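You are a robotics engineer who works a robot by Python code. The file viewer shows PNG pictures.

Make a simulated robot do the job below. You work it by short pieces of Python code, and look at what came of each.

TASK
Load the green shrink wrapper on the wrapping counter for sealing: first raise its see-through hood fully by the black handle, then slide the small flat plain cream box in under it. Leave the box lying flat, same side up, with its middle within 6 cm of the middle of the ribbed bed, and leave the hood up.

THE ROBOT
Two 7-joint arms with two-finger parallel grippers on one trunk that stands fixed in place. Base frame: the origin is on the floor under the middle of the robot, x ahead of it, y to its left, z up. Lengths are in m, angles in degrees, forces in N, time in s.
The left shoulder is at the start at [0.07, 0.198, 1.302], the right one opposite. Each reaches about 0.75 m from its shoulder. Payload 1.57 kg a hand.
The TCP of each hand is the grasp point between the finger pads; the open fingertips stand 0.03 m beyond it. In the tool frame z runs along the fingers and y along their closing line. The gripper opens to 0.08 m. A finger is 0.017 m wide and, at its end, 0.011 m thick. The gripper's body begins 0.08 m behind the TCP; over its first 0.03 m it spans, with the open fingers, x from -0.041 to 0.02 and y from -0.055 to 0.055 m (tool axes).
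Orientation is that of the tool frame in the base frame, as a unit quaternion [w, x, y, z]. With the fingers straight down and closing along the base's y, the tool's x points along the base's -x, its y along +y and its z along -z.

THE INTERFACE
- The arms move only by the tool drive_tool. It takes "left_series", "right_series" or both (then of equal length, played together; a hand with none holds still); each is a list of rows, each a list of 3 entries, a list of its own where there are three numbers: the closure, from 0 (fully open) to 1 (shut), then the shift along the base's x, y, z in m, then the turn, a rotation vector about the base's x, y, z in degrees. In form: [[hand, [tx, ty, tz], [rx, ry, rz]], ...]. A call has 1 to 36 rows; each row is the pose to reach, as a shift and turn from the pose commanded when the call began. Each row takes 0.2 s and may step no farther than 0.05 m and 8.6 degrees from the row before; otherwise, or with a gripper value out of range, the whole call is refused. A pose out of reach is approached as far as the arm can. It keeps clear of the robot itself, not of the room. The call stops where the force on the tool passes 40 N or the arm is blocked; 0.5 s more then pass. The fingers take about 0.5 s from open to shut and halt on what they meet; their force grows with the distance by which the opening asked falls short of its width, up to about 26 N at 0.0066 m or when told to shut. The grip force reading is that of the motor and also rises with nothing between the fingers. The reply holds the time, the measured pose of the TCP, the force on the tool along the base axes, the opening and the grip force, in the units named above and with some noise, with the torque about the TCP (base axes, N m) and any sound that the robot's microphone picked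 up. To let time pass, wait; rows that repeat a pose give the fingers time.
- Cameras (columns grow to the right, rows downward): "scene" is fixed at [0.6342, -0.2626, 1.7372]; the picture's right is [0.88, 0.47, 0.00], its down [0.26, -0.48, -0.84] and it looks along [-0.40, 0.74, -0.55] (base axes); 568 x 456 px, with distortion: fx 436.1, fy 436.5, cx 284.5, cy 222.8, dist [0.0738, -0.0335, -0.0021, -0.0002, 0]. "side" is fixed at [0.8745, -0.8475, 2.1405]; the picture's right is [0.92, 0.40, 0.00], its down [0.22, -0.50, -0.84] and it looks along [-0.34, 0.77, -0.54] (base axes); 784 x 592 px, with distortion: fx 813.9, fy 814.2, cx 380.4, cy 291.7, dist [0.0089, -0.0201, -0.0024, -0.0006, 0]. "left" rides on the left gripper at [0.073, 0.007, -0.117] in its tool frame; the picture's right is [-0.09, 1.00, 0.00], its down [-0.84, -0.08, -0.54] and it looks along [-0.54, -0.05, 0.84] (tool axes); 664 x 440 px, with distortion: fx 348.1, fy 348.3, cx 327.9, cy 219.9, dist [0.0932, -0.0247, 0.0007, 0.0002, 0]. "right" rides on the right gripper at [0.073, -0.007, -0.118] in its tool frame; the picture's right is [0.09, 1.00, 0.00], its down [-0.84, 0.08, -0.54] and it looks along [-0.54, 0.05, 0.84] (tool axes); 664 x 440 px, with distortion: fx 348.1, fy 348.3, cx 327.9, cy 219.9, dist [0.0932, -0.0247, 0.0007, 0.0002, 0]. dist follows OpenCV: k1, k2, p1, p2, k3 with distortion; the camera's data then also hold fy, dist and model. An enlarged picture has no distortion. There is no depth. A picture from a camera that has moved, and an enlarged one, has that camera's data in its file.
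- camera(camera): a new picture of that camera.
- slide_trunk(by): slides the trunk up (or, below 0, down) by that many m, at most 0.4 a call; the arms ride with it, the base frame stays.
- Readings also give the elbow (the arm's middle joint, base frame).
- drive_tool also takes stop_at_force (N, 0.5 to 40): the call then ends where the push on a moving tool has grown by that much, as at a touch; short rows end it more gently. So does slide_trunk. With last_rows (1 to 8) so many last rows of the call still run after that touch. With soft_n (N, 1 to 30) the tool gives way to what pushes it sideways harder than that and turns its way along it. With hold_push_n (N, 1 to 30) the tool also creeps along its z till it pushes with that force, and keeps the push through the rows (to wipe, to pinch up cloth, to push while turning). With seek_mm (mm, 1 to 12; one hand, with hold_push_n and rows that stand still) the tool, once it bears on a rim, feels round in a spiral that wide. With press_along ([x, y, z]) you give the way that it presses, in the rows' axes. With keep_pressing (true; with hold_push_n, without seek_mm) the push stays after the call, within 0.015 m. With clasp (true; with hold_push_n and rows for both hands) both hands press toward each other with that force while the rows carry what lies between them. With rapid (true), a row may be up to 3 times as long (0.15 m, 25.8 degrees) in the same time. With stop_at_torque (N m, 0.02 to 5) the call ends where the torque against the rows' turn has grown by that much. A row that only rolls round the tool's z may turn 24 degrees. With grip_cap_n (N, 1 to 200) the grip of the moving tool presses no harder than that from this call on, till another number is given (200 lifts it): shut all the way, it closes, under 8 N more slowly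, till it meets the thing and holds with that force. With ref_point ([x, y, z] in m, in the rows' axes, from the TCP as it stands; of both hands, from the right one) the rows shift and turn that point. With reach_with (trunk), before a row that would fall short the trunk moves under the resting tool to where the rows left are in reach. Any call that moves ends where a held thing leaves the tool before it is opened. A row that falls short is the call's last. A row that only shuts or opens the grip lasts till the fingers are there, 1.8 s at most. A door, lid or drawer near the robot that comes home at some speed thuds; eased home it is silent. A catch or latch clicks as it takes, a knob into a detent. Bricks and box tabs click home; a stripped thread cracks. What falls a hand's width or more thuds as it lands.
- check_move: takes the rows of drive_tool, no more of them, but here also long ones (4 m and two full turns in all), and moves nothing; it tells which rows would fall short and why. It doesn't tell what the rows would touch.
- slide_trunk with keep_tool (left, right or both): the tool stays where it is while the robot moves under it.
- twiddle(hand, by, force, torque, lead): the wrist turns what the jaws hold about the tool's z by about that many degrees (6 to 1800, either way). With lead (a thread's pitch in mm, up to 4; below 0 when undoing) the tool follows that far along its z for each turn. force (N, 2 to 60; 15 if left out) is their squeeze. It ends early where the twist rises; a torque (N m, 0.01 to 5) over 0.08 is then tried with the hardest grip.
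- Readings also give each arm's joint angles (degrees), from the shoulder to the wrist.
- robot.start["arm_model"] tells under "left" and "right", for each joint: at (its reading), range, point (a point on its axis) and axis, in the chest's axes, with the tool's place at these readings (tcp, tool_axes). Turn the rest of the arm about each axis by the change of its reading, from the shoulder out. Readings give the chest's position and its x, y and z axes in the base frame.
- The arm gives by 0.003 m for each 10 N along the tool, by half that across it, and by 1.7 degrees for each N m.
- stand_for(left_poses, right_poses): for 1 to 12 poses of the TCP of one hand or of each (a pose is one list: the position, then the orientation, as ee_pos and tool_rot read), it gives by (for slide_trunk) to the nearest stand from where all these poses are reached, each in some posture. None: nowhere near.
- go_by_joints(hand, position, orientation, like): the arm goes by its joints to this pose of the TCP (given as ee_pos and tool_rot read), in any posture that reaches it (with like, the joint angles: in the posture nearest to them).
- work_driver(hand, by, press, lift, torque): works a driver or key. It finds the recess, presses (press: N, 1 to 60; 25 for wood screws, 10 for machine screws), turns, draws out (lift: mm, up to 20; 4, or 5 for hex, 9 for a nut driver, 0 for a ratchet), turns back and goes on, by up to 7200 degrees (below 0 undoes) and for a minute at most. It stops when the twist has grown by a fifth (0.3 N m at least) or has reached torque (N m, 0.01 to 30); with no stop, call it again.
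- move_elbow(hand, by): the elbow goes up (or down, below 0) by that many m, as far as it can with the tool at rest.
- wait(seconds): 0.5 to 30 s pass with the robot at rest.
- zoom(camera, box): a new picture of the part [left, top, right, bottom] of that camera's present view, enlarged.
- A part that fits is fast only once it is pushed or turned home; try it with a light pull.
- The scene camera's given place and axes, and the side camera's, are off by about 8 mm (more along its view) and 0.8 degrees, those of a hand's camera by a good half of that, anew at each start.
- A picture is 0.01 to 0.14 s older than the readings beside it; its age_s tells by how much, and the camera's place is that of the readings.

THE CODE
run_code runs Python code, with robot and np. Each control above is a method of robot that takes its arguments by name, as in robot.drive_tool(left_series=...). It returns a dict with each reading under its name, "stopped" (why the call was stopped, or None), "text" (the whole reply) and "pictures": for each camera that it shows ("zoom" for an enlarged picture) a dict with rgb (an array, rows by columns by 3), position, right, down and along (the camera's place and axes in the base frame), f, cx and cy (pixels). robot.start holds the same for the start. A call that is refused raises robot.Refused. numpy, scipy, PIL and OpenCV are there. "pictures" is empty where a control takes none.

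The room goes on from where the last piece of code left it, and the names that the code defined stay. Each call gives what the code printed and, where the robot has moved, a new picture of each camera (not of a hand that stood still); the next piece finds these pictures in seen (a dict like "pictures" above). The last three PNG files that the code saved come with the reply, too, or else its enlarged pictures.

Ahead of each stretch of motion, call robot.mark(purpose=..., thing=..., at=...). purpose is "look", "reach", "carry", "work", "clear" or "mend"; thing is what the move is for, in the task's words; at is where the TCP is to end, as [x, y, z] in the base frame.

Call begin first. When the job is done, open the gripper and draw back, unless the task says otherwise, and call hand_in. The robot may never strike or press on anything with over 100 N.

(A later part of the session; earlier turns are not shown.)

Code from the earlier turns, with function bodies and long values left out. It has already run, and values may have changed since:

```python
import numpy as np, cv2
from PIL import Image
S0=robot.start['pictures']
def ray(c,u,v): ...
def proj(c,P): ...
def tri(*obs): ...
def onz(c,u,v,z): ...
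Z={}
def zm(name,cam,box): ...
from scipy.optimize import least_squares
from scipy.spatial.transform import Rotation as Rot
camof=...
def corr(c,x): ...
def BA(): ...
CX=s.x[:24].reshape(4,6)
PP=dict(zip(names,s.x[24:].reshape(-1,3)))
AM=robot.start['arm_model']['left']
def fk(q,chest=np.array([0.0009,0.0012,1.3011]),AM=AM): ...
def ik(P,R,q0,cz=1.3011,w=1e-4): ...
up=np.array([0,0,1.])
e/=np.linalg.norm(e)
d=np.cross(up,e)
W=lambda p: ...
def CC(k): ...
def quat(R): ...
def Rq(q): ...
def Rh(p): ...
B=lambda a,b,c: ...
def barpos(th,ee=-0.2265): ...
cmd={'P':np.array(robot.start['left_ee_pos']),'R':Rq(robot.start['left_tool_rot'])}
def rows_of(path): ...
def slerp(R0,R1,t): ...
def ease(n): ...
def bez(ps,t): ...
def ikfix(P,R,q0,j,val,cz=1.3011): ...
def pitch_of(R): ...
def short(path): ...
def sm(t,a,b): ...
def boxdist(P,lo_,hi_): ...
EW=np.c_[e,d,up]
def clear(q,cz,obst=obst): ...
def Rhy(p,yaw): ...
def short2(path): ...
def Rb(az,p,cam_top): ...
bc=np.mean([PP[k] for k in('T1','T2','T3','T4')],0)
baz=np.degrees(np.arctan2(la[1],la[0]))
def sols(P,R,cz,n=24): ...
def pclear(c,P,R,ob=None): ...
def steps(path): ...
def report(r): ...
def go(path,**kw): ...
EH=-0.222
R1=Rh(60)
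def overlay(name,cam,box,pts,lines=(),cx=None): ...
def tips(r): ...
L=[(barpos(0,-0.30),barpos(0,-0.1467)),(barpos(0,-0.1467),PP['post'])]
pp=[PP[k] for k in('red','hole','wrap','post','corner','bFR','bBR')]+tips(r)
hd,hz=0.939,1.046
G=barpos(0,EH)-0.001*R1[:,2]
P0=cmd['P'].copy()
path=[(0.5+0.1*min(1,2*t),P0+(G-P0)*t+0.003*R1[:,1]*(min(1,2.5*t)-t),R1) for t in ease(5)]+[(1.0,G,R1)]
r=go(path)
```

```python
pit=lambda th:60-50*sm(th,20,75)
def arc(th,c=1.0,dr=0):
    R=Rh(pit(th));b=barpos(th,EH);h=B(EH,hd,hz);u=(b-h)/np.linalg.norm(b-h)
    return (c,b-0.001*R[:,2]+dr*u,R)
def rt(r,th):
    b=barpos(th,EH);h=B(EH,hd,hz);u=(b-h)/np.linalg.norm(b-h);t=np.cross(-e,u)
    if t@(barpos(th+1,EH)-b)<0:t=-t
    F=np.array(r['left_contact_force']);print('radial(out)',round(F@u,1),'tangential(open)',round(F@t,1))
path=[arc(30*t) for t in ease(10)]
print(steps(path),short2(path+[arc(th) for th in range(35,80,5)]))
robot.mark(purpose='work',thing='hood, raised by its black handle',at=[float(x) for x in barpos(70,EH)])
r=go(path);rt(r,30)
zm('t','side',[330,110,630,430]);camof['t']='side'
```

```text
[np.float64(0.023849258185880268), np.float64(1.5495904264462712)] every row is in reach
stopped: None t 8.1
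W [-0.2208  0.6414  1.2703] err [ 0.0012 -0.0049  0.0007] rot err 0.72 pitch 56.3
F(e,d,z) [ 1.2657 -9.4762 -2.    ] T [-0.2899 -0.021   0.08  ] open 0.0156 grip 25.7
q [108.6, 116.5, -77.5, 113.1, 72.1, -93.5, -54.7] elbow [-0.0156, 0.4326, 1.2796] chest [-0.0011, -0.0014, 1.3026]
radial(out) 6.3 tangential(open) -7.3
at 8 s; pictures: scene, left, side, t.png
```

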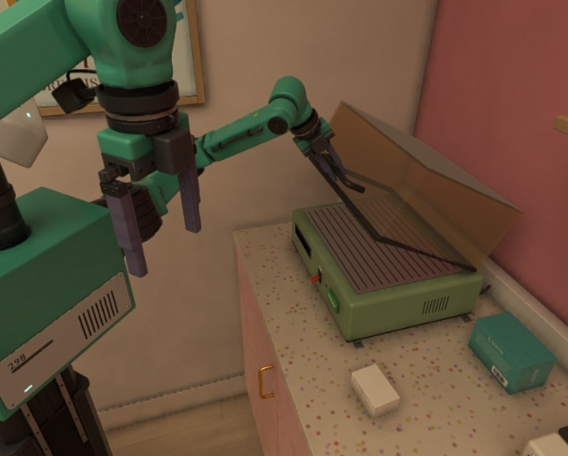

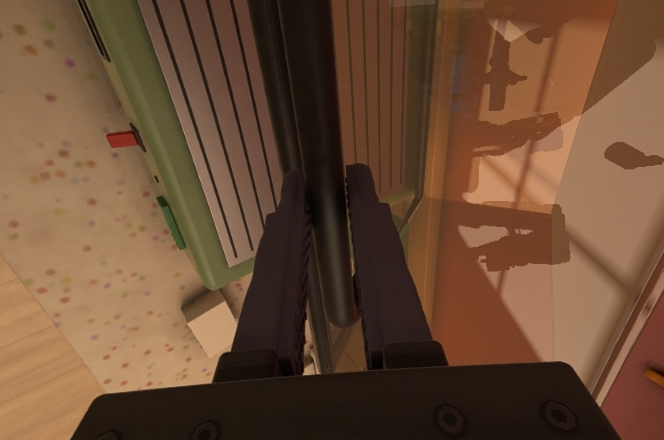

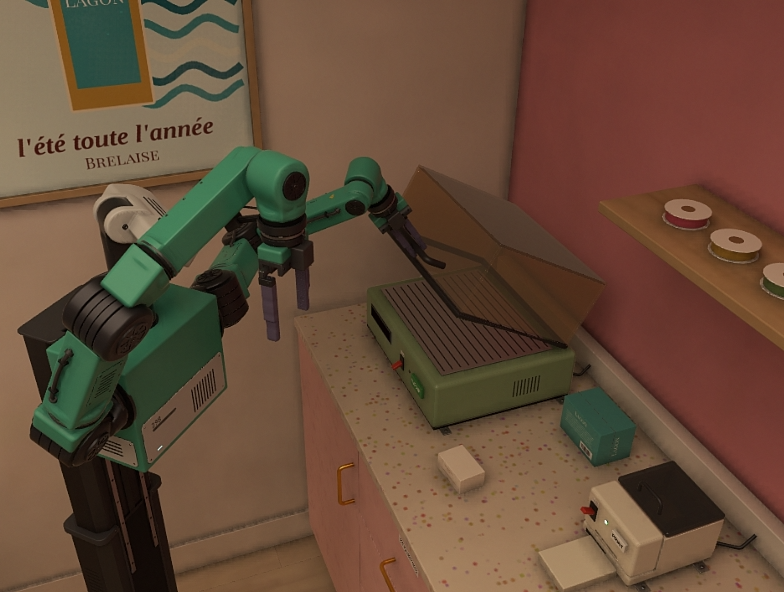

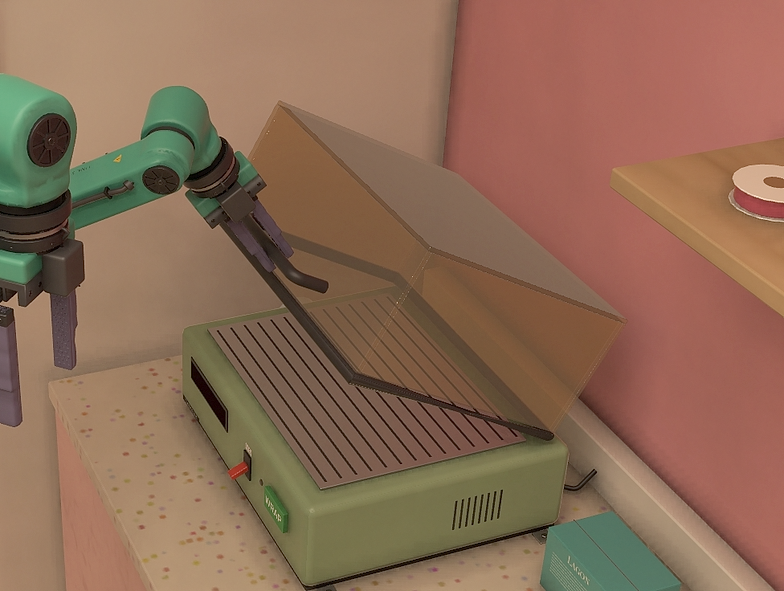

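```python
def one(c,u,v,ee):
    o,dd=ray(c,u,v);return o+dd*(ee-o@e)/(dd@e)
def fit(k,pix):
    A=[];Bq=[]
    for n,uv in pix.items():
        w0=W(PP[n]);w1=W(one(CC(k),*uv,w0[0]));A.append(w0[1:]);Bq.append(w1[1:]);print(n,w0,w1)
    A=np.array(A);Bq=np.array(Bq)
    def f(x):
        t=np.radians(x[2]);M=np.array([[np.cos(t),np.sin(t)],[-np.sin(t),np.cos(t)]])
        return ((A-x[:2])@M.T+x[:2]-Bq).ravel()
    s=least_squares(f,[hd,hz,30]);print(s.x,s.fun);return s.x
x=fit('t',dict(HFR=(430,250),HFL=(280,102),HBR=(625,320),post=(326,286)))
for uv in [(321,490),(526,440),(207,330)]:print('bed',[W(onz(CC('t'),*uv,z)) for z in (1.03,1.04)])
```

```text
HFR [-0.0178  0.6199  1.2166] [-0.0178  0.7434  1.3476]
HFL [-0.4312  0.6188  1.2167] [-0.4312  0.744   1.3489]
HBR [-0.0172  0.9341  1.2167] [-0.0172  1.0163  1.1994]
post [-0.1467  0.6196  1.0913] [-0.1467  0.6846  1.2429]
[ 0.9405  1.0429 28.8898] [ 0.0004  0.0023 -0.0013  0.0016  0.0026 -0.0013 -0.0017 -0.0026]
bed [array([-0.0415,  0.6408,  1.03  ]), array([-0.0302,  0.6352,  1.04  ])]
bed [array([-0.0429,  0.9199,  1.03  ]), array([-0.0316,  0.9118,  1.04  ])]
bed [array([-0.4191,  0.6396,  1.03  ]), array([-0.4044,  0.634 ,  1.04  ])]
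at 8 s; pictures: none, as the robot has not moved
```

```python
hd,hz=0.940,1.044
def arc(th,c=1.0,dr=0,zo=0.0045):
    R=Rh(pit(th));b=barpos(th,EH);h=B(EH,hd,hz);u=(b-h)/np.linalg.norm(b-h)
    return (c,b-zo*R[:,2]+dr*u,R)
print(W(arc(29.5)[1]),W(np.array(r['left_ee_pos'])))
path=[arc(30+22*t) for t in ease(8)]
print(steps(path),short2(path+[arc(th) for th in range(54,86,2)]))
r=go(path);rt(r,52)
zm('t','side',[330,60,660,400]);
```

```text
[-0.222   0.6435  1.2701] [-0.2208  0.6414  1.2703]
[np.float64(0.021506759153970895), np.float64(4.481843255177023)]  row 22, 23, 24 (row 22: the arm is stretched; short by 0.01 m and 0.0 degrees; no clear posture reaches the last pose from here; with reach_with the robot looks for a place from which the rows are in
time_s: 9.8
left_ee_pos: [0.3374, 0.649, 1.3305]
left_tool_rot: [0.156, 0.349, 0.842, 0.38]
left_contact_force: [-7.8, -9.8, -0.7]
left_ft_torque: [-0.03, 0.06, 0.05]
left_gripper_width: 0.0156
left_grip_force: 26.2
left_joint angles: [110.4, 110.0, -77.0, 105.2, 62.6, -83.0, -57.1]
left_elbow: [0.0112, 0.4451, 1.2842]
right_ee_pos: [0.3264, 0.0242, 1.4613]
right_tool_rot: [0.0, 0.0, 1.0, 0.001]
right_contact_force: [-0.3, -0.5, 0.8]
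right_ft_torque: [0.01, -0.02, -0.03]
right_gripper_width: 0.08
right_grip_force: 0.1
right_joint angles: [154.5, 3.6, -95.8, 63.4, 151.5, -114.6, 71.0]
right_elbow: [0.1781, -0.1857, 1.5288]
left joints allow a turn about the tool's z of: [110.0, -230.0]
trunk travel left (down, up): [-0.877, 0.063]
chest position: [-0.002, -0.0011, 1.3043]
chest axes: [[1.0, 0.0001, 0.0019], [-0.0001, 1.0, 0.002], [-0.0019, -0.002, 1.0]]
stops so far: 1, the hardest at 47 N
stopped in row 7 (left hand): the force on the tool passed its limit at 47 N (the readings are from after the stop); the commanded pose is now the measured one
stopped: stopped in row 7 (left hand): the force on the tool passed its limit at 47 N (the readings are from after the stop); the commanded pose is now the measured one t 9.8
W [-0.2198  0.6977  1.3305] err [0. 0. 0.] rot err 0.0 pitch 41.5
F(e,d,z) [  1.4049 -12.4461  -0.7   ] T [-0.0636  0.0213  0.05  ] open 0.0156 grip 26.2
q [110.4, 110.0, -77.0, 105.2, 62.6, -83.0, -57.1] elbow [0.0112, 0.4451, 1.2842] chest [-0.002, -0.0011, 1.3043]
radial(out) 5.7 tangential(open) -11.1
at 10 s; hardest force stop 47 N; pictures: scene, left, side, t.png
```

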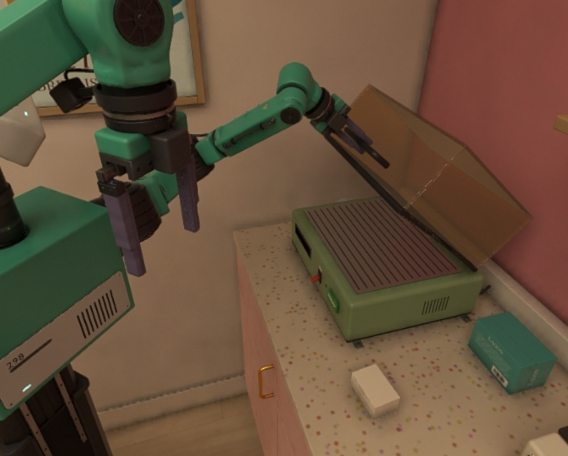

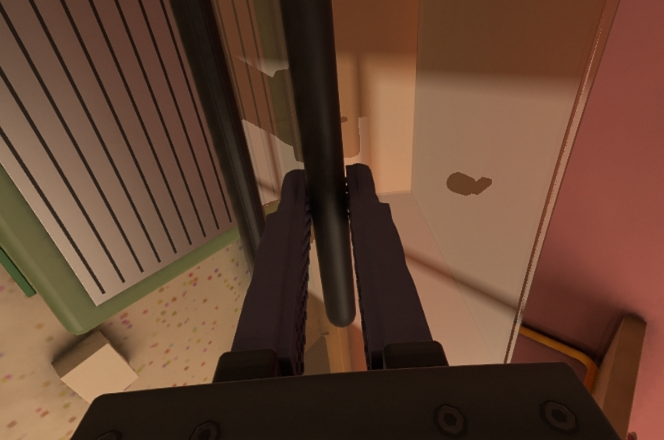

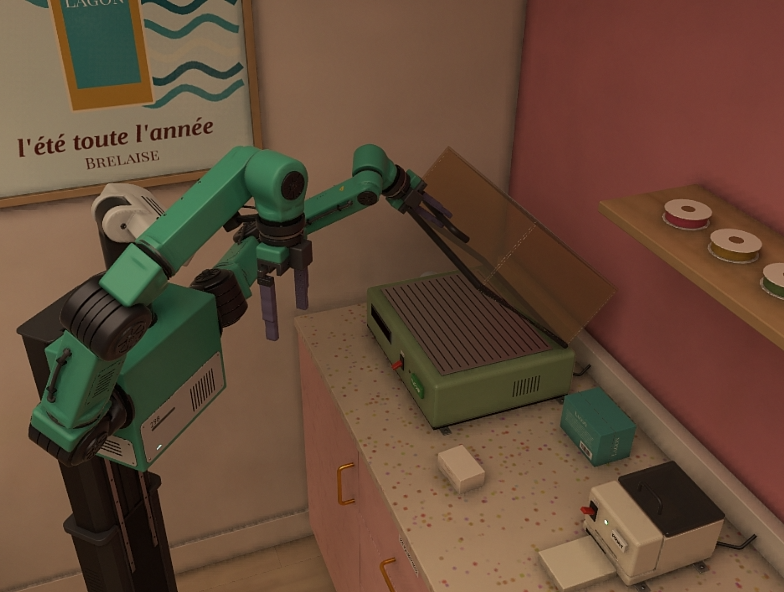

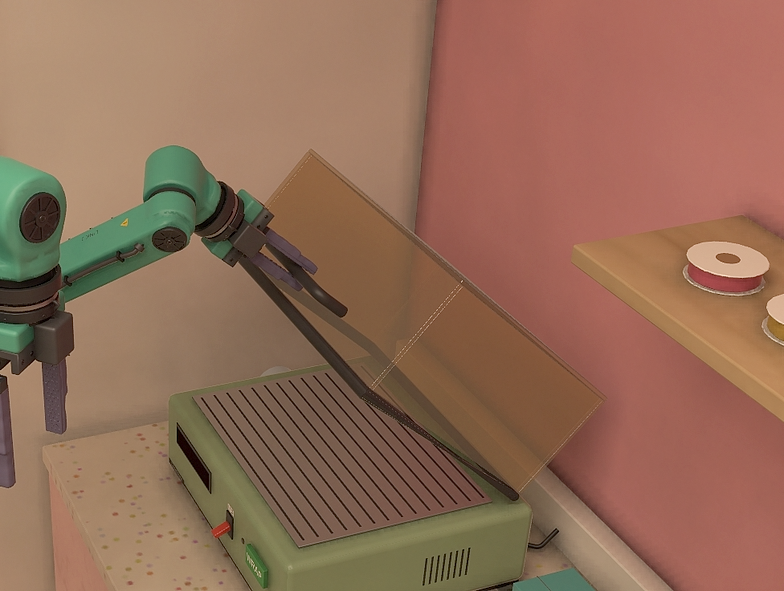

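```python
x=fit('t',dict(HFR=(463,282),HFL=(311,150),HBR=(607,398),post=(345,311)))
zm('u','side',[520,250,680,420]);camof['u']='side'
zm('v','scene',[430,170,568,380]);camof['v']='scene'
zm('w','left',[330,0,664,440]);camof['w']='left'
```

```text
HFR [-0.0178  0.6199  1.2166] [-0.0178  0.8186  1.3853]
HFL [-0.4312  0.6188  1.2167] [-0.4312  0.8183  1.386 ]
HBR [-0.0172  0.9341  1.2167] [-0.0172  1.0527  1.1764]
post [-0.1467  0.6196  1.0913] [-0.1467  0.7377  1.2964]
[ 0.9408  1.0419 42.0855] [ 0.0012  0.0013  0.0007  0.0014  0.0003 -0.0003 -0.0021 -0.0025]
at 10 s; pictures: u.png, v.png, w.png
```

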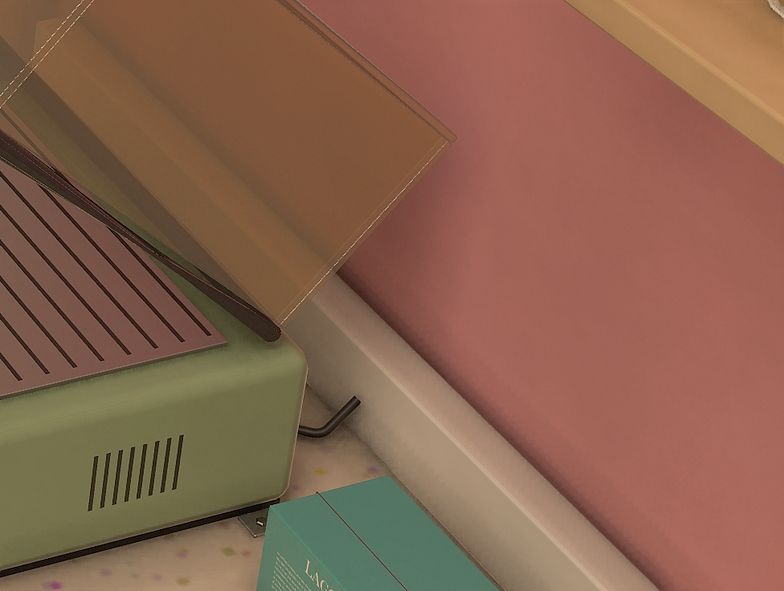

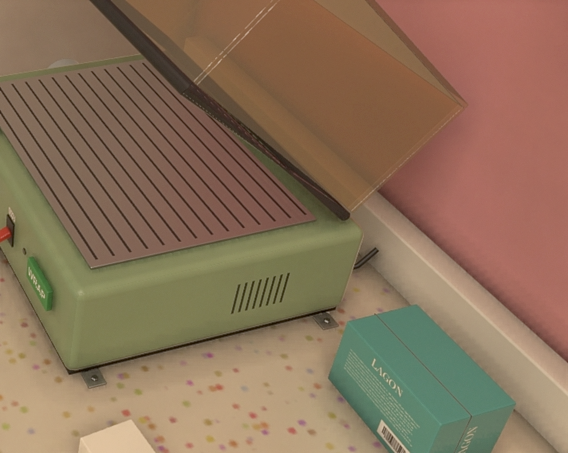

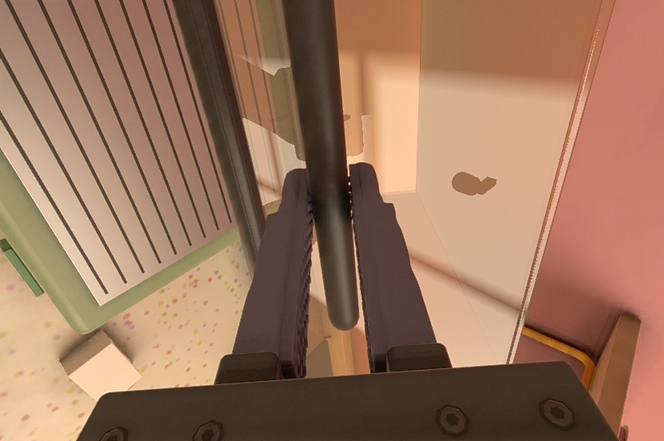

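```python
def ond(c,u,v,dd_):
    o,dd=ray(c,u,v);return o+dd*(dd_-o@d)/(dd@d)
for k,uv in (('u',(345,424)),('u',(385,464)),('v',(395,283)),('v',(530,430))):print(k,W(onz(CC(k),*uv,0.904)))
db=W(onz(CC('u'),345,424,0.904))[1]
zt=ond(CC('u'),450,420,db+0.003)[2];print('top',zt)
for uv in ((345,278),(500,434),(655,588)):print(W(onz(CC('u'),*uv,zt)))
print('wall corner',[W(one(CC('t'),*uv,-0.56)) for uv in((437,5),(417,220))])
print('wall corner',W(tri((CC('t'),427,110),(corr(S0['scene'],CX[1]),428,52))[0]))
print('shelf',W(tri((CC('t'),574,247),(corr(S0['scene'],CX[1]),556,119))[0]))
```

```text
u [-0.0722  1.0499  0.904 ]
u [-0.0241  1.0511  0.904 ]
v [-0.0301  1.0577  0.904 ]
v [0.1944 1.0452 0.904 ]
top 0.9813505034669174
[-0.1352  1.0779  0.9814]
[0.0535 1.0751 0.9814]
[0.2145 1.0738 0.9814]
wall corner [array([-0.56  ,  1.0709,  1.5235]), array([-0.56  ,  1.0725,  1.1818])]
wall corner [-0.3102  0.9101  1.4805]
shelf [0.0973 0.8765 1.4722]
at 10 s; pictures: none, as the robot has not moved
```

```python
H=B(EH,0.9407,1.0425)
def swing(dth,P,R,c=1.0,dr=0.0):
    M=Rot.from_rotvec(-e*np.radians(dth)).as_matrix();v=P-H;v=v*(1+dr/np.linalg.norm(v))
    return (c,H+M@v,M@R)
Ps,Rs=cmd['P'].copy(),cmd['R'].copy()
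path=[swing(0.3*i,Ps,Rs,dr=0.001*min(1,i/3)) for i in range(1,28)]
print(W(Ps),W(path[-1][1]),pitch_of(path[-1][2]))
robot.mark(purpose='work',thing='hood, eased up to its stop by the black handle',at=[float(x) for x in path[10][1]])
r=go(path,stop_at_force=10);rt(r,43)
zm('t','side',[330,60,660,400]);
```

```text
[-0.2198  0.6977  1.3305] [-0.2198  0.7401  1.3627] 49.58005029890128
time_s: 11.0
left_ee_pos: [0.3375, 0.6491, 1.3304]
left_tool_rot: [0.154, 0.349, 0.845, 0.375]
left_contact_force: [-8.1, -7.8, 2.9]
left_ft_torque: [-0.08, 0.13, 0.05]
left_gripper_width: 0.0156
left_grip_force: 26.0
left_joint angles: [110.1, 109.3, -76.4, 104.4, 63.1, -84.0, -57.4]
left_elbow: [0.0132, 0.4429, 1.2915]
right_ee_pos: [0.3261, 0.0246, 1.4611]
right_tool_rot: [0.0, 0.0, 1.0, 0.001]
right_contact_force: [-0.3, 0.9, 0.0]
right_ft_torque: [0.0, 0.03, 0.0]
right_gripper_width: 0.08
right_grip_force: 0.1
right_joint angles: [154.5, 3.7, -95.7, 63.5, 151.5, -114.6, 71.0]
right_elbow: [0.1808, -0.187, 1.5285]
left joints allow a turn about the tool's z of: [110.0, -230.0]
trunk travel left (down, up): [-0.877, 0.063]
chest position: [-0.002, -0.0031, 1.3039]
chest axes: [[1.0, 0.0, 0.0018], [0.0, 1.0, 0.0014], [-0.0018, -0.0014, 1.0]]
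stops so far: 1, the hardest at 47 N
stopped in row 3 (left hand): the force on the tool changed by as much as was asked; the commanded pose now lies on the row's line, as far along as the tool got
stopped: stopped in row 3 (left hand): the force on the tool changed by as much as was asked; the commanded pose now lies on the row's line, as far along as the tool got t 11.0
W [-0.2198  0.6978  1.3304] err [0. 0. 0.] rot err 0.0 pitch 42.2
F(e,d,z) [ -0.2205 -11.2428   2.9   ] T [-0.1485  0.0355  0.05  ] open 0.0156 grip 26.0
q [110.1, 109.3, -76.4, 104.4, 63.1, -84.0, -57.4] elbow [0.0132, 0.4429, 1.2915] chest [-0.002, -0.0031, 1.3039]
radial(out) 9.4 tangential(open) -6.8
at 11 s; pictures: scene, side, t.png
```

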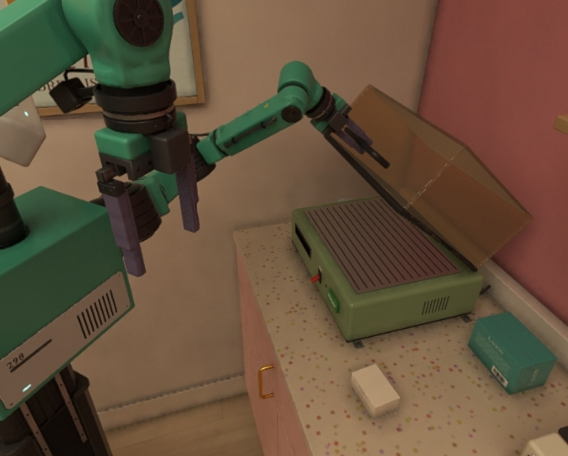

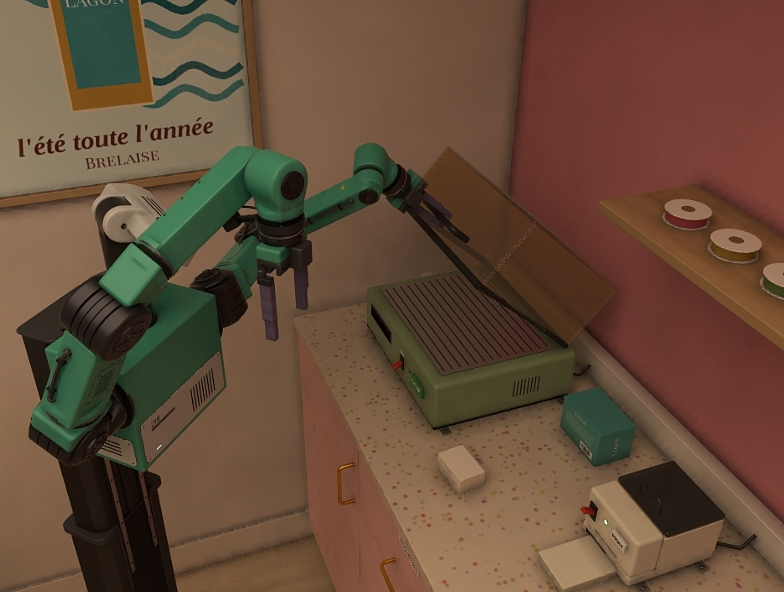

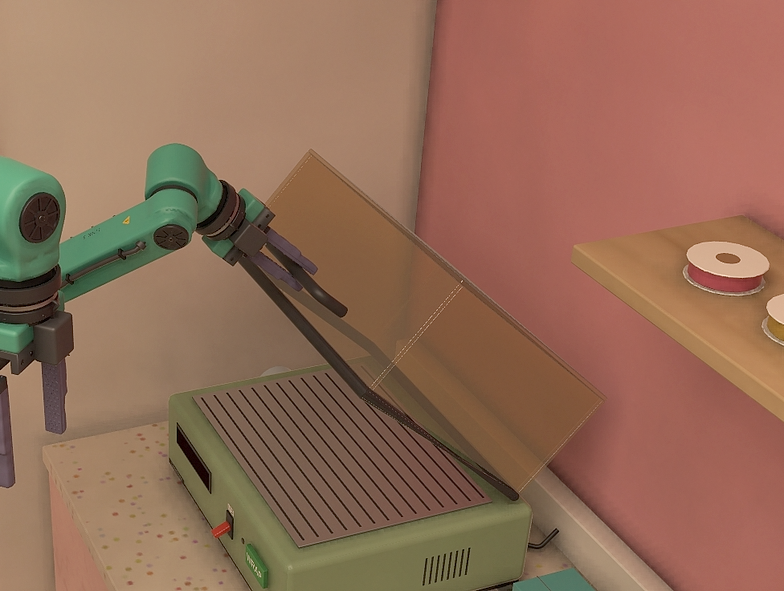

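```python
def zm2(name,cam,box,g=0.6):
    rr=robot.zoom(camera=cam,box=box)['pictures']['zoom'];Z[name]=rr;camof[name]=cam
    im=rr['rgb'].astype(float);lo_,hi_=np.percentile(im,1),np.percentile(im,99.5)
    Image.fromarray(np.clip(255*(im-lo_)/(hi_-lo_),0,255).astype(np.uint8)).save(name+'.png');return rr
zm2('u','side',[400,140,620,330]);zm2('v','scene',[300,80,540,290]);zm2('w','side',[410,225,530,315]);
```

```text
at 11 s; pictures: u.png, v.png, w.png
```

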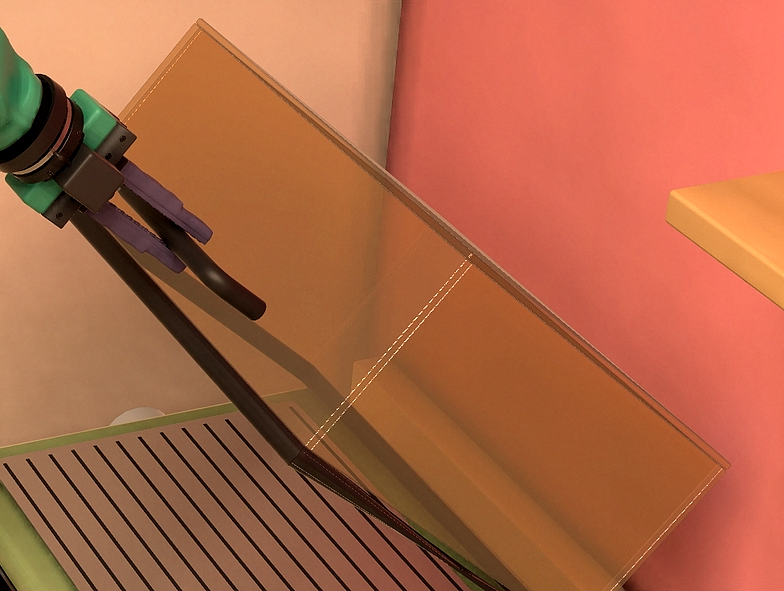

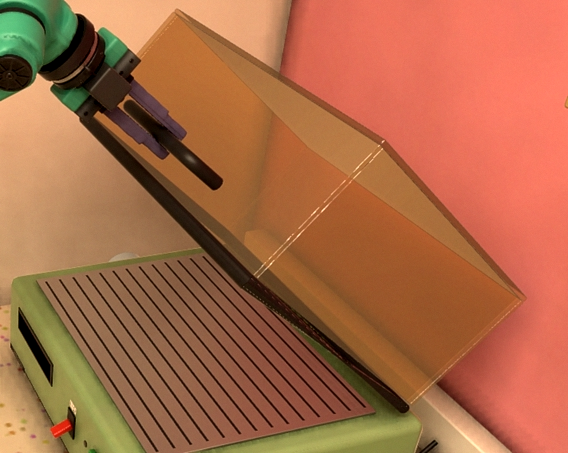

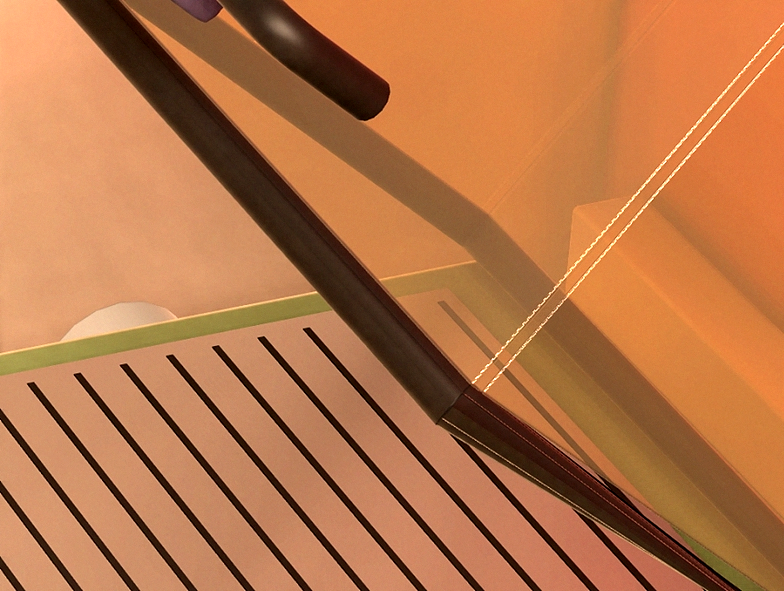

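```python
robot.mark(purpose='clear',thing='black handle of the hood',at=[float(x) for x in cmd['P']-0.08*cmd['R'][:,2]])
r=go([(0.5,cmd['P'].copy(),cmd['R'].copy())])
zm('t','side',[330,60,660,400]);
zm2('u','side',[215,185,325,295]);zm2('v','scene',[40,50,220,200]);
```

```text
stopped: None t 12.3
W [-0.2201  0.7006  1.3286] err [-0.0003  0.0028 -0.0018] rot err 0.0 pitch 42.2
F(e,d,z) [ 0.1417  0.4242 -0.5   ] T [ 0.0071  0.0071 -0.01  ] open 0.04 grip 0.1
q [110.2, 109.4, -76.2, 104.9, 63.0, -84.1, -57.2] elbow [0.0165, 0.4432, 1.2893] chest [-0.0002, 0.0016, 1.303]
at 12 s; pictures: scene, left, side, t.png, u.png, v.png
```

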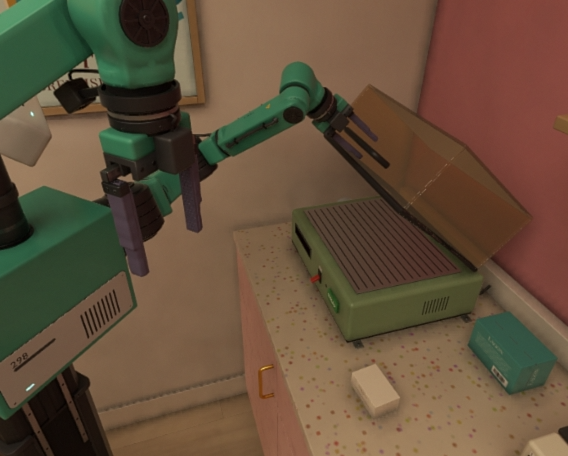

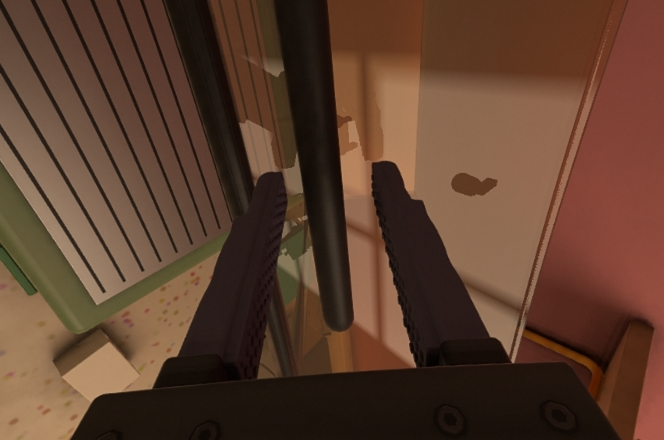

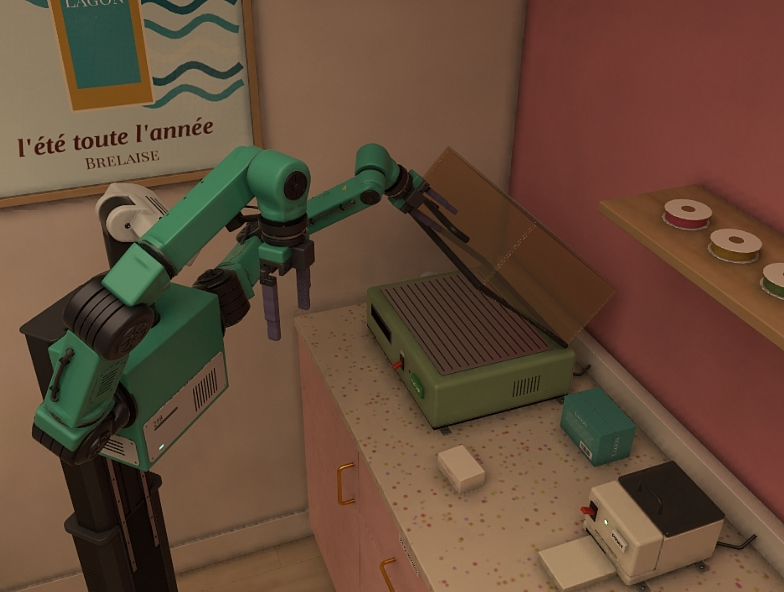

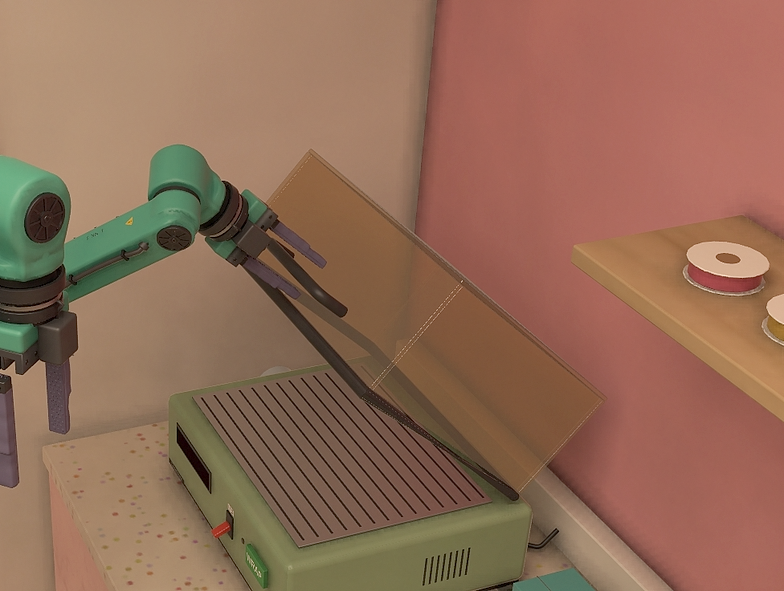

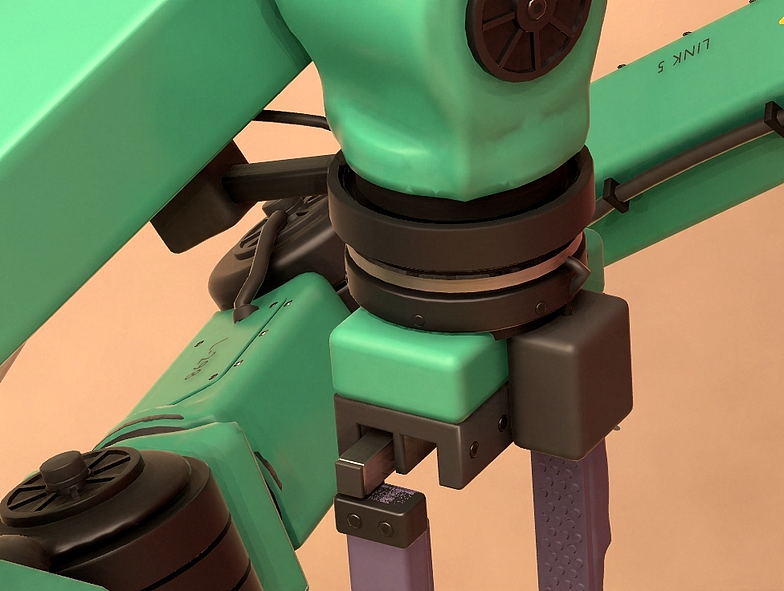

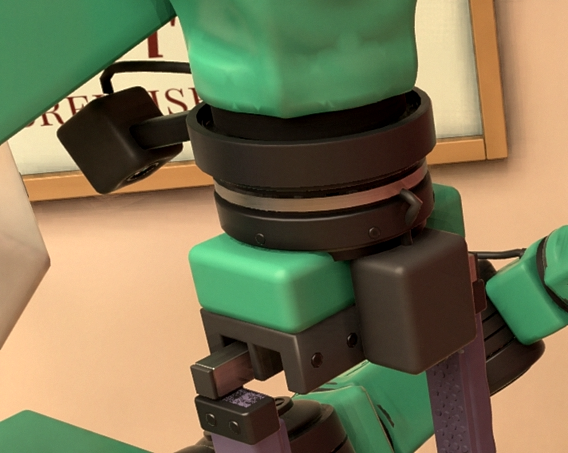

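```python
Pr=np.array(r['right_ee_pos']);Rr=Rq(r['right_tool_rot'])
def ony(c,u,v,y):
    o,dd=ray(c,u,v);return o+dd*(y-o[1])/dd[1]
for uv in [(57,131),(100,193),(128,160),(90,100),(104,68)]:print('cam',uv,Rr.T@(ony(CC('v'),*uv,Pr[1]-0.019 if uv!=(104,68) else Pr[1]-0.007)-Pr))
for uv in [(150,222),(175,252),(222,210)]:print('cam',uv,Rr.T@(ony(CC('u'),*uv,Pr[1]-0.019)-Pr))
zm2('u','side',[420,270,520,440]);zm2('w','left',[0,150,260,400]);zm2('v','side',[330,130,480,280]);
```

```text
cam (57, 131) [ 0.0923 -0.019  -0.1377]
cam (100, 193) [ 0.0796 -0.019  -0.1196]
cam (128, 160) [ 0.0617 -0.019  -0.1333]
cam (90, 100) [ 0.0721 -0.019  -0.1504]
cam (104, 68) [ 0.0779 -0.007  -0.1564]
cam (150, 222) [ 0.0868 -0.019  -0.1269]
cam (175, 252) [ 0.0797 -0.019  -0.1194]
cam (222, 210) [ 0.0631 -0.019  -0.1358]
at 12 s; pictures: u.png, w.png, v.png
```

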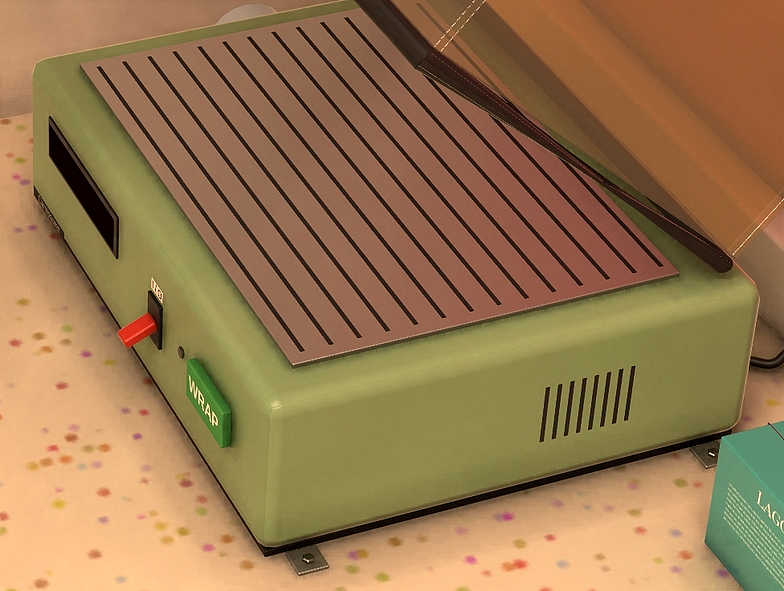

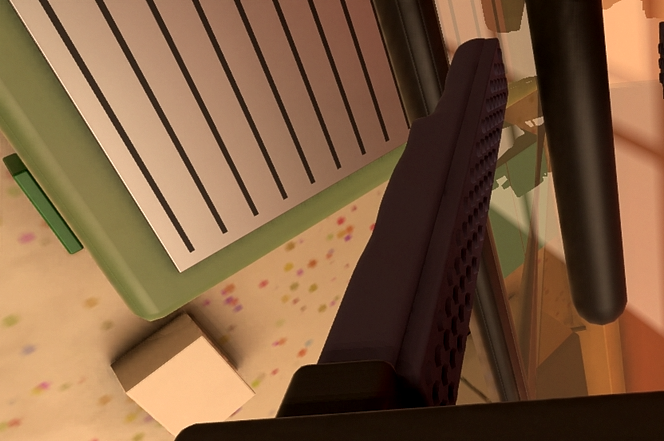

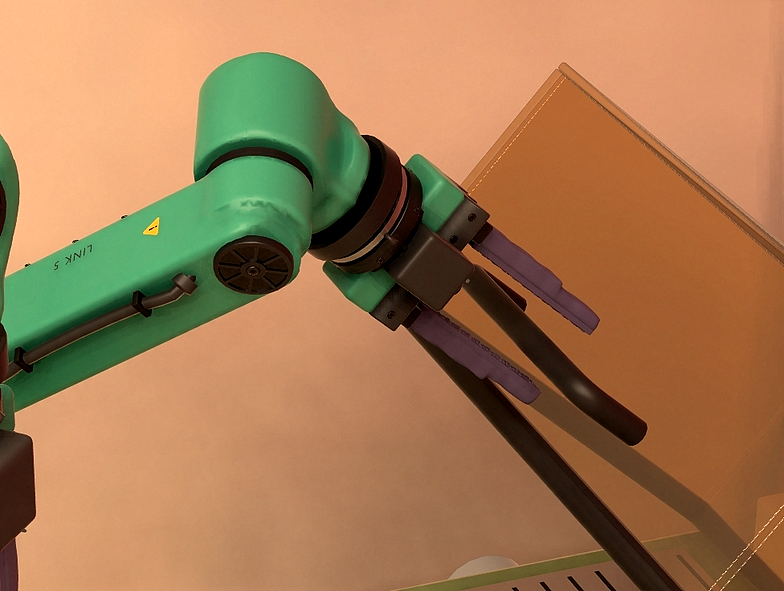

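```python
lc=Z['w']
for a_,b_ in [((293,363),(181,272)),((301,350),(191,251)),((332,343),(224,232)),((444,316),(338,167))]:
    P,er=tri((CC('u'),*a_),(lc,*b_));print('bed',W(P),np.round(er,4))
for z in (1.033,1.038):print(z,[W(onz(CC('u'),*uv,z)).round(4) for uv in((293,363),(679,272),(79,64))])
print('plinth',W(onz(CC('u'),266,556,0.904)),'top corner',W(ond(CC('u'),274,404,0.607)))
print('rim',W(one(CC('u'),419,70,-0.013)),W(one(CC('u'),432,52,-0.013)))
for n,uv in dict(T1=(127,388),T2=(202,333),B1=(112,367),B2=(186,312),T3=(254,396)).items():
    if n in PP:print(n,uv,proj(lc,PP[n]))
```

```text
bed [-0.0394  0.6395  1.0351] [0.0003 0.0003]
bed [-0.0492  0.6494  1.0354] [0.0002 0.0002]
bed [-0.0492  0.6702  1.035 ] [0.0005 0.0005]
bed [-0.0503  0.7501  1.0343] [0.0004 0.0004]
1.033 [array([-0.0417,  0.6404,  1.033 ]), array([-0.0403,  0.918 ,  1.033 ]), array([-0.4173,  0.6388,  1.033 ])]
1.038 [array([-0.036 ,  0.6376,  1.038 ]), array([-0.0346,  0.9139,  1.038 ]), array([-0.4099,  0.6359,  1.038 ])]
plinth [-0.0131  0.6146  0.904 ] top corner [0.0028 0.607  1.0435]
rim [-0.013   0.6973  1.2558] [-0.013   0.7049  1.2665]
T1 (127, 388) [125.3344 394.4804]
T2 (202, 333) [201.6023 338.2279]
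B1 (112, 367) [110.6315 366.2069]
T3 (254, 396) [253.9305 397.0468]
at 12 s; pictures: none, as the robot has not moved
```

```python
def grid(xs,ys,zs):return np.array([[x,y,z] for x in xs for y in ys for z in zs])
def handmodel(c):
    w=0.04*(1-c);parts={}
    parts['fing']=(np.r_[grid([-0.0085,0.0085],[w,w+0.011,-w,-w-0.011],[0.03,0.01]),grid([-0.0085,0.0085],[w,w+0.017,-w,-w-0.017],[0,-0.03,-0.06,-0.08])],0.0)
    parts['body']=(np.r_[grid([-0.016,0.02],np.linspace(-0.055,0.055,7),[-0.08,-0.1,-0.122]),grid([-0.041],[-0.017,0,0.017],[-0.082,-0.1,-0.124])],0.0)
    parts['ring']=(np.array([[0.036*np.cos(a),0.036*np.sin(a),z] for a in np.linspace(0,2*np.pi,16,endpoint=False) for z in(-0.125,-0.14,-0.16,-0.18)]),0.0)
    parts['cam']=(np.array([[x,y,z] for x,z in((0.094,-0.138),(0.08,-0.118),(0.061,-0.133),(0.073,-0.152),(0.078,-0.158),(0.05,-0.155)) for y in(-0.006,0.02)]),0.0)
    return parts
ca,sa=np.cos(np.radians(42.1)),np.sin(np.radians(42.1))
def tohood(X):
    v=X[:,1:]-[0.9407,1.0425];return np.c_[X[:,0],0.9407+v[:,0]*ca-v[:,1]*sa,1.0425+v[:,0]*sa+v[:,1]*ca]
hoodparts=[([-0.437,0.613,1.036],[-0.012,0.626,1.052]),([-0.433,0.617,1.04],[-0.016,0.623,1.218]),([-0.433,0.617,1.212],[-0.016,0.936,1.218]),([-0.437,0.613,1.036],[-0.425,0.94,1.218]),([-0.024,0.613,1.036],[-0.012,0.94,1.218]),([-0.315,0.566,1.084],[-0.138,0.583,1.101]),([-0.315,0.566,1.084],[-0.298,0.62,1.101]),([-0.155,0.566,1.084],[-0.138,0.62,1.101])]
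def envd(Xb):
    X=Xb@EW;Xh=tohood(X)
    return dict(hood=np.min([boxdist(Xh,*o) for o in hoodparts],0),
      wrap=np.min([boxdist(X,[-0.432,0.623,0.8],[-0.022,0.93,1.022])-0.01,boxdist(X,[-0.414,0.639,1],[-0.039,0.916,1.035]),boxdist(X,[-0.2,0.58,0.955],[-0.17,0.62,0.985]),boxdist(X,[-0.12,0.6,0.96],[-0.055,0.62,0.995])],0),
      counter=boxdist(X,[-0.6,0.44,0],[1.5,1.1,0.904]))
def armparts(q,cz=1.303):
    P,R,pts=fk(q,np.array([0.0009,0.0012,cz]));wr=pts[5]
    a5=None;Rr_=np.eye(3)
    for i in range(5):
        ax=np.array(AM['axis'][i]);Rr_=Rr_@Rot.from_rotvec(ax/np.linalg.norm(ax)*np.radians(q[i]-AM['at'][i])).as_matrix()
    a6=Rr_@np.array(AM['axis'][5]);off=(pts[4]-wr)@a6;a6=a6*np.sign(off)
    u=np.cross(a6,R[:,2]);u/=np.linalg.norm(u);v=np.cross(a6,u)
    cyl=np.array([wr+a6*t+0.033*(u*np.cos(a)+v*np.sin(a)) for t in(-0.035,0,0.04,0.082) for a in np.linspace(0,2*np.pi,12,endpoint=False)])
    fa=np.array([(wr+a6*abs(off))*(1-t)+pts[3]*t for t in np.linspace(0.1,1,8)])
    return P,R,{'wrist':(cyl,0.0),'forearm':(fa,0.04)}
def clr(c,P,R,q=None,cz=1.303,skip=()):
    parts={k:(P+v@R.T,rr) for k,(v,rr) in handmodel(c).items()}
    if q is not None:parts.update(armparts(q,cz)[2])
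    o={}
    for k,(X,rr) in parts.items():
        for n,dd in envd(X).items():
            if (k,n) not in skip:o[k+'-'+n]=round(float(dd.min()-rr),3)
    return dict(sorted(o.items(),key=lambda x:x[1])[:5])
hb=np.array([np.cos(np.radians(baz)),np.sin(np.radians(baz)),0])
qn=np.array(r['left_joint angles'])
for p in (42,46,50):
  for s_ in (0.0,0.012):
    tz=0.03*np.sin(np.radians(p))+0.0085*np.cos(np.radians(p))+0.004
    Gp=bc+hb*s_;Gp[2]=0.904+tz;Rg=Rb(baz,p,True)
    qg,ep,er,pts=ik(Gp,Rg,np.array([64,64,-99,62,-51,38,-65.]),1.303)
    print(p,s_,'grasp',qg.round(0),round(ep,3),clr(0,Gp,Rg,qg,skip=[('fing','counter')]))
    Pp=B(-0.2268,0.7775+s_,1.035+tz);Rp=Rb(45,p,True)
    qp,ep,er,pts=ik(Pp,Rp,np.array([75,88,-92,41,-76,49,-4.]),1.303)
    print('    place',qp.round(0),round(ep,3),clr(0.27,Pp,Rp,qp,skip=[('fing','wrap')]), 'pass',min(list(clr(0.27,Pp-d*x+0.004*up,Rp,skip=[('fing','wrap')]).values())[0] for x in np.arange(0,0.12,0.005)))
```

```text
42 0.0 grasp [ 39.  67. -77.  67. -23.  31. -98.] 0.0 {'wrist-wrap': 0.003, 'ring-wrap': 0.005, 'forearm-wrap': 0.016, 'body-wrap': 0.027, 'body-counter': 0.055}
    place [ 72.  99. -97.  62. -84.  22.  11.] 0.0 {'cam-hood': 0.022, 'wrist-hood': 0.042, 'ring-hood': 0.05, 'body-wrap': 0.055, 'forearm-hood': 0.058} pass 0.016
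42 0.012 grasp [ 41.  65. -78.  65. -25.  31. -96.] 0.0 {'wrist-wrap': 0.0, 'ring-wrap': 0.011, 'forearm-wrap': 0.013, 'body-wrap': 0.039, 'body-counter': 0.055}
    place [ 72.  96. -98.  57. -79.  22.   6.] 0.0 {'cam-hood': 0.029, 'wrist-hood': 0.038, 'ring-hood': 0.043, 'forearm-hood': 0.051, 'body-wrap': 0.055} pass 0.016
46 0.0 grasp [ 46.  68. -84.  67. -29.  31. -90.] 0.0 {'wrist-wrap': -0.005, 'ring-wrap': 0.016, 'forearm-wrap': 0.016, 'body-wrap': 0.031, 'body-counter': 0.062}
    place [ 73.  98. -96.  59. -81.  28.   7.] 0.0 {'cam-hood': 0.025, 'wrist-hood': 0.033, 'ring-hood': 0.037, 'forearm-hood': 0.048, 'body-wrap': 0.062} pass 0.01
46 0.012 grasp [ 47.  66. -84.  65. -31.  31. -88.] 0.0 {'wrist-wrap': -0.009, 'forearm-wrap': 0.014, 'ring-wrap': 0.021, 'body-wrap': 0.043, 'body-counter': 0.062}
    place [ 73.  95. -96.  54. -76.  28.   3.] 0.0 {'wrist-hood': 0.027, 'ring-hood': 0.03, 'cam-hood': 0.034, 'forearm-hood': 0.041, 'body-wrap': 0.062} pass 0.011
50 0.0 grasp [ 53.  68. -90.  66. -36.  32. -82.] 0.0 {'wrist-wrap': -0.005, 'forearm-wrap': 0.02, 'ring-wrap': 0.025, 'body-wrap': 0.035, 'body-counter': 0.069}
    place [ 74.  96. -94.  55. -79.  34.   3.] 0.0 {'wrist-hood': 0.022, 'ring-hood': 0.024, 'cam-hood': 0.031, 'forearm-hood': 0.038, 'body-wrap': 0.069} pass 0.006
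50 0.012 grasp [ 54.  66. -90.  64. -37.  32. -80.] 0.0 {'wrist-wrap': -0.007, 'forearm-wrap': 0.018, 'ring-wrap': 0.033, 'body-wrap': 0.047, 'body-counter': 0.069}
    place [ 73.  92. -95.  49. -75.  35.  -0.] 0.0 {'wrist-hood': 0.015, 'ring-hood': 0.02, 'forearm-hood': 0.03, 'cam-hood': 0.04, 'body-wrap': 0.069} pass 0.006
at 12 s; pictures: none, as the robot has not moved
```

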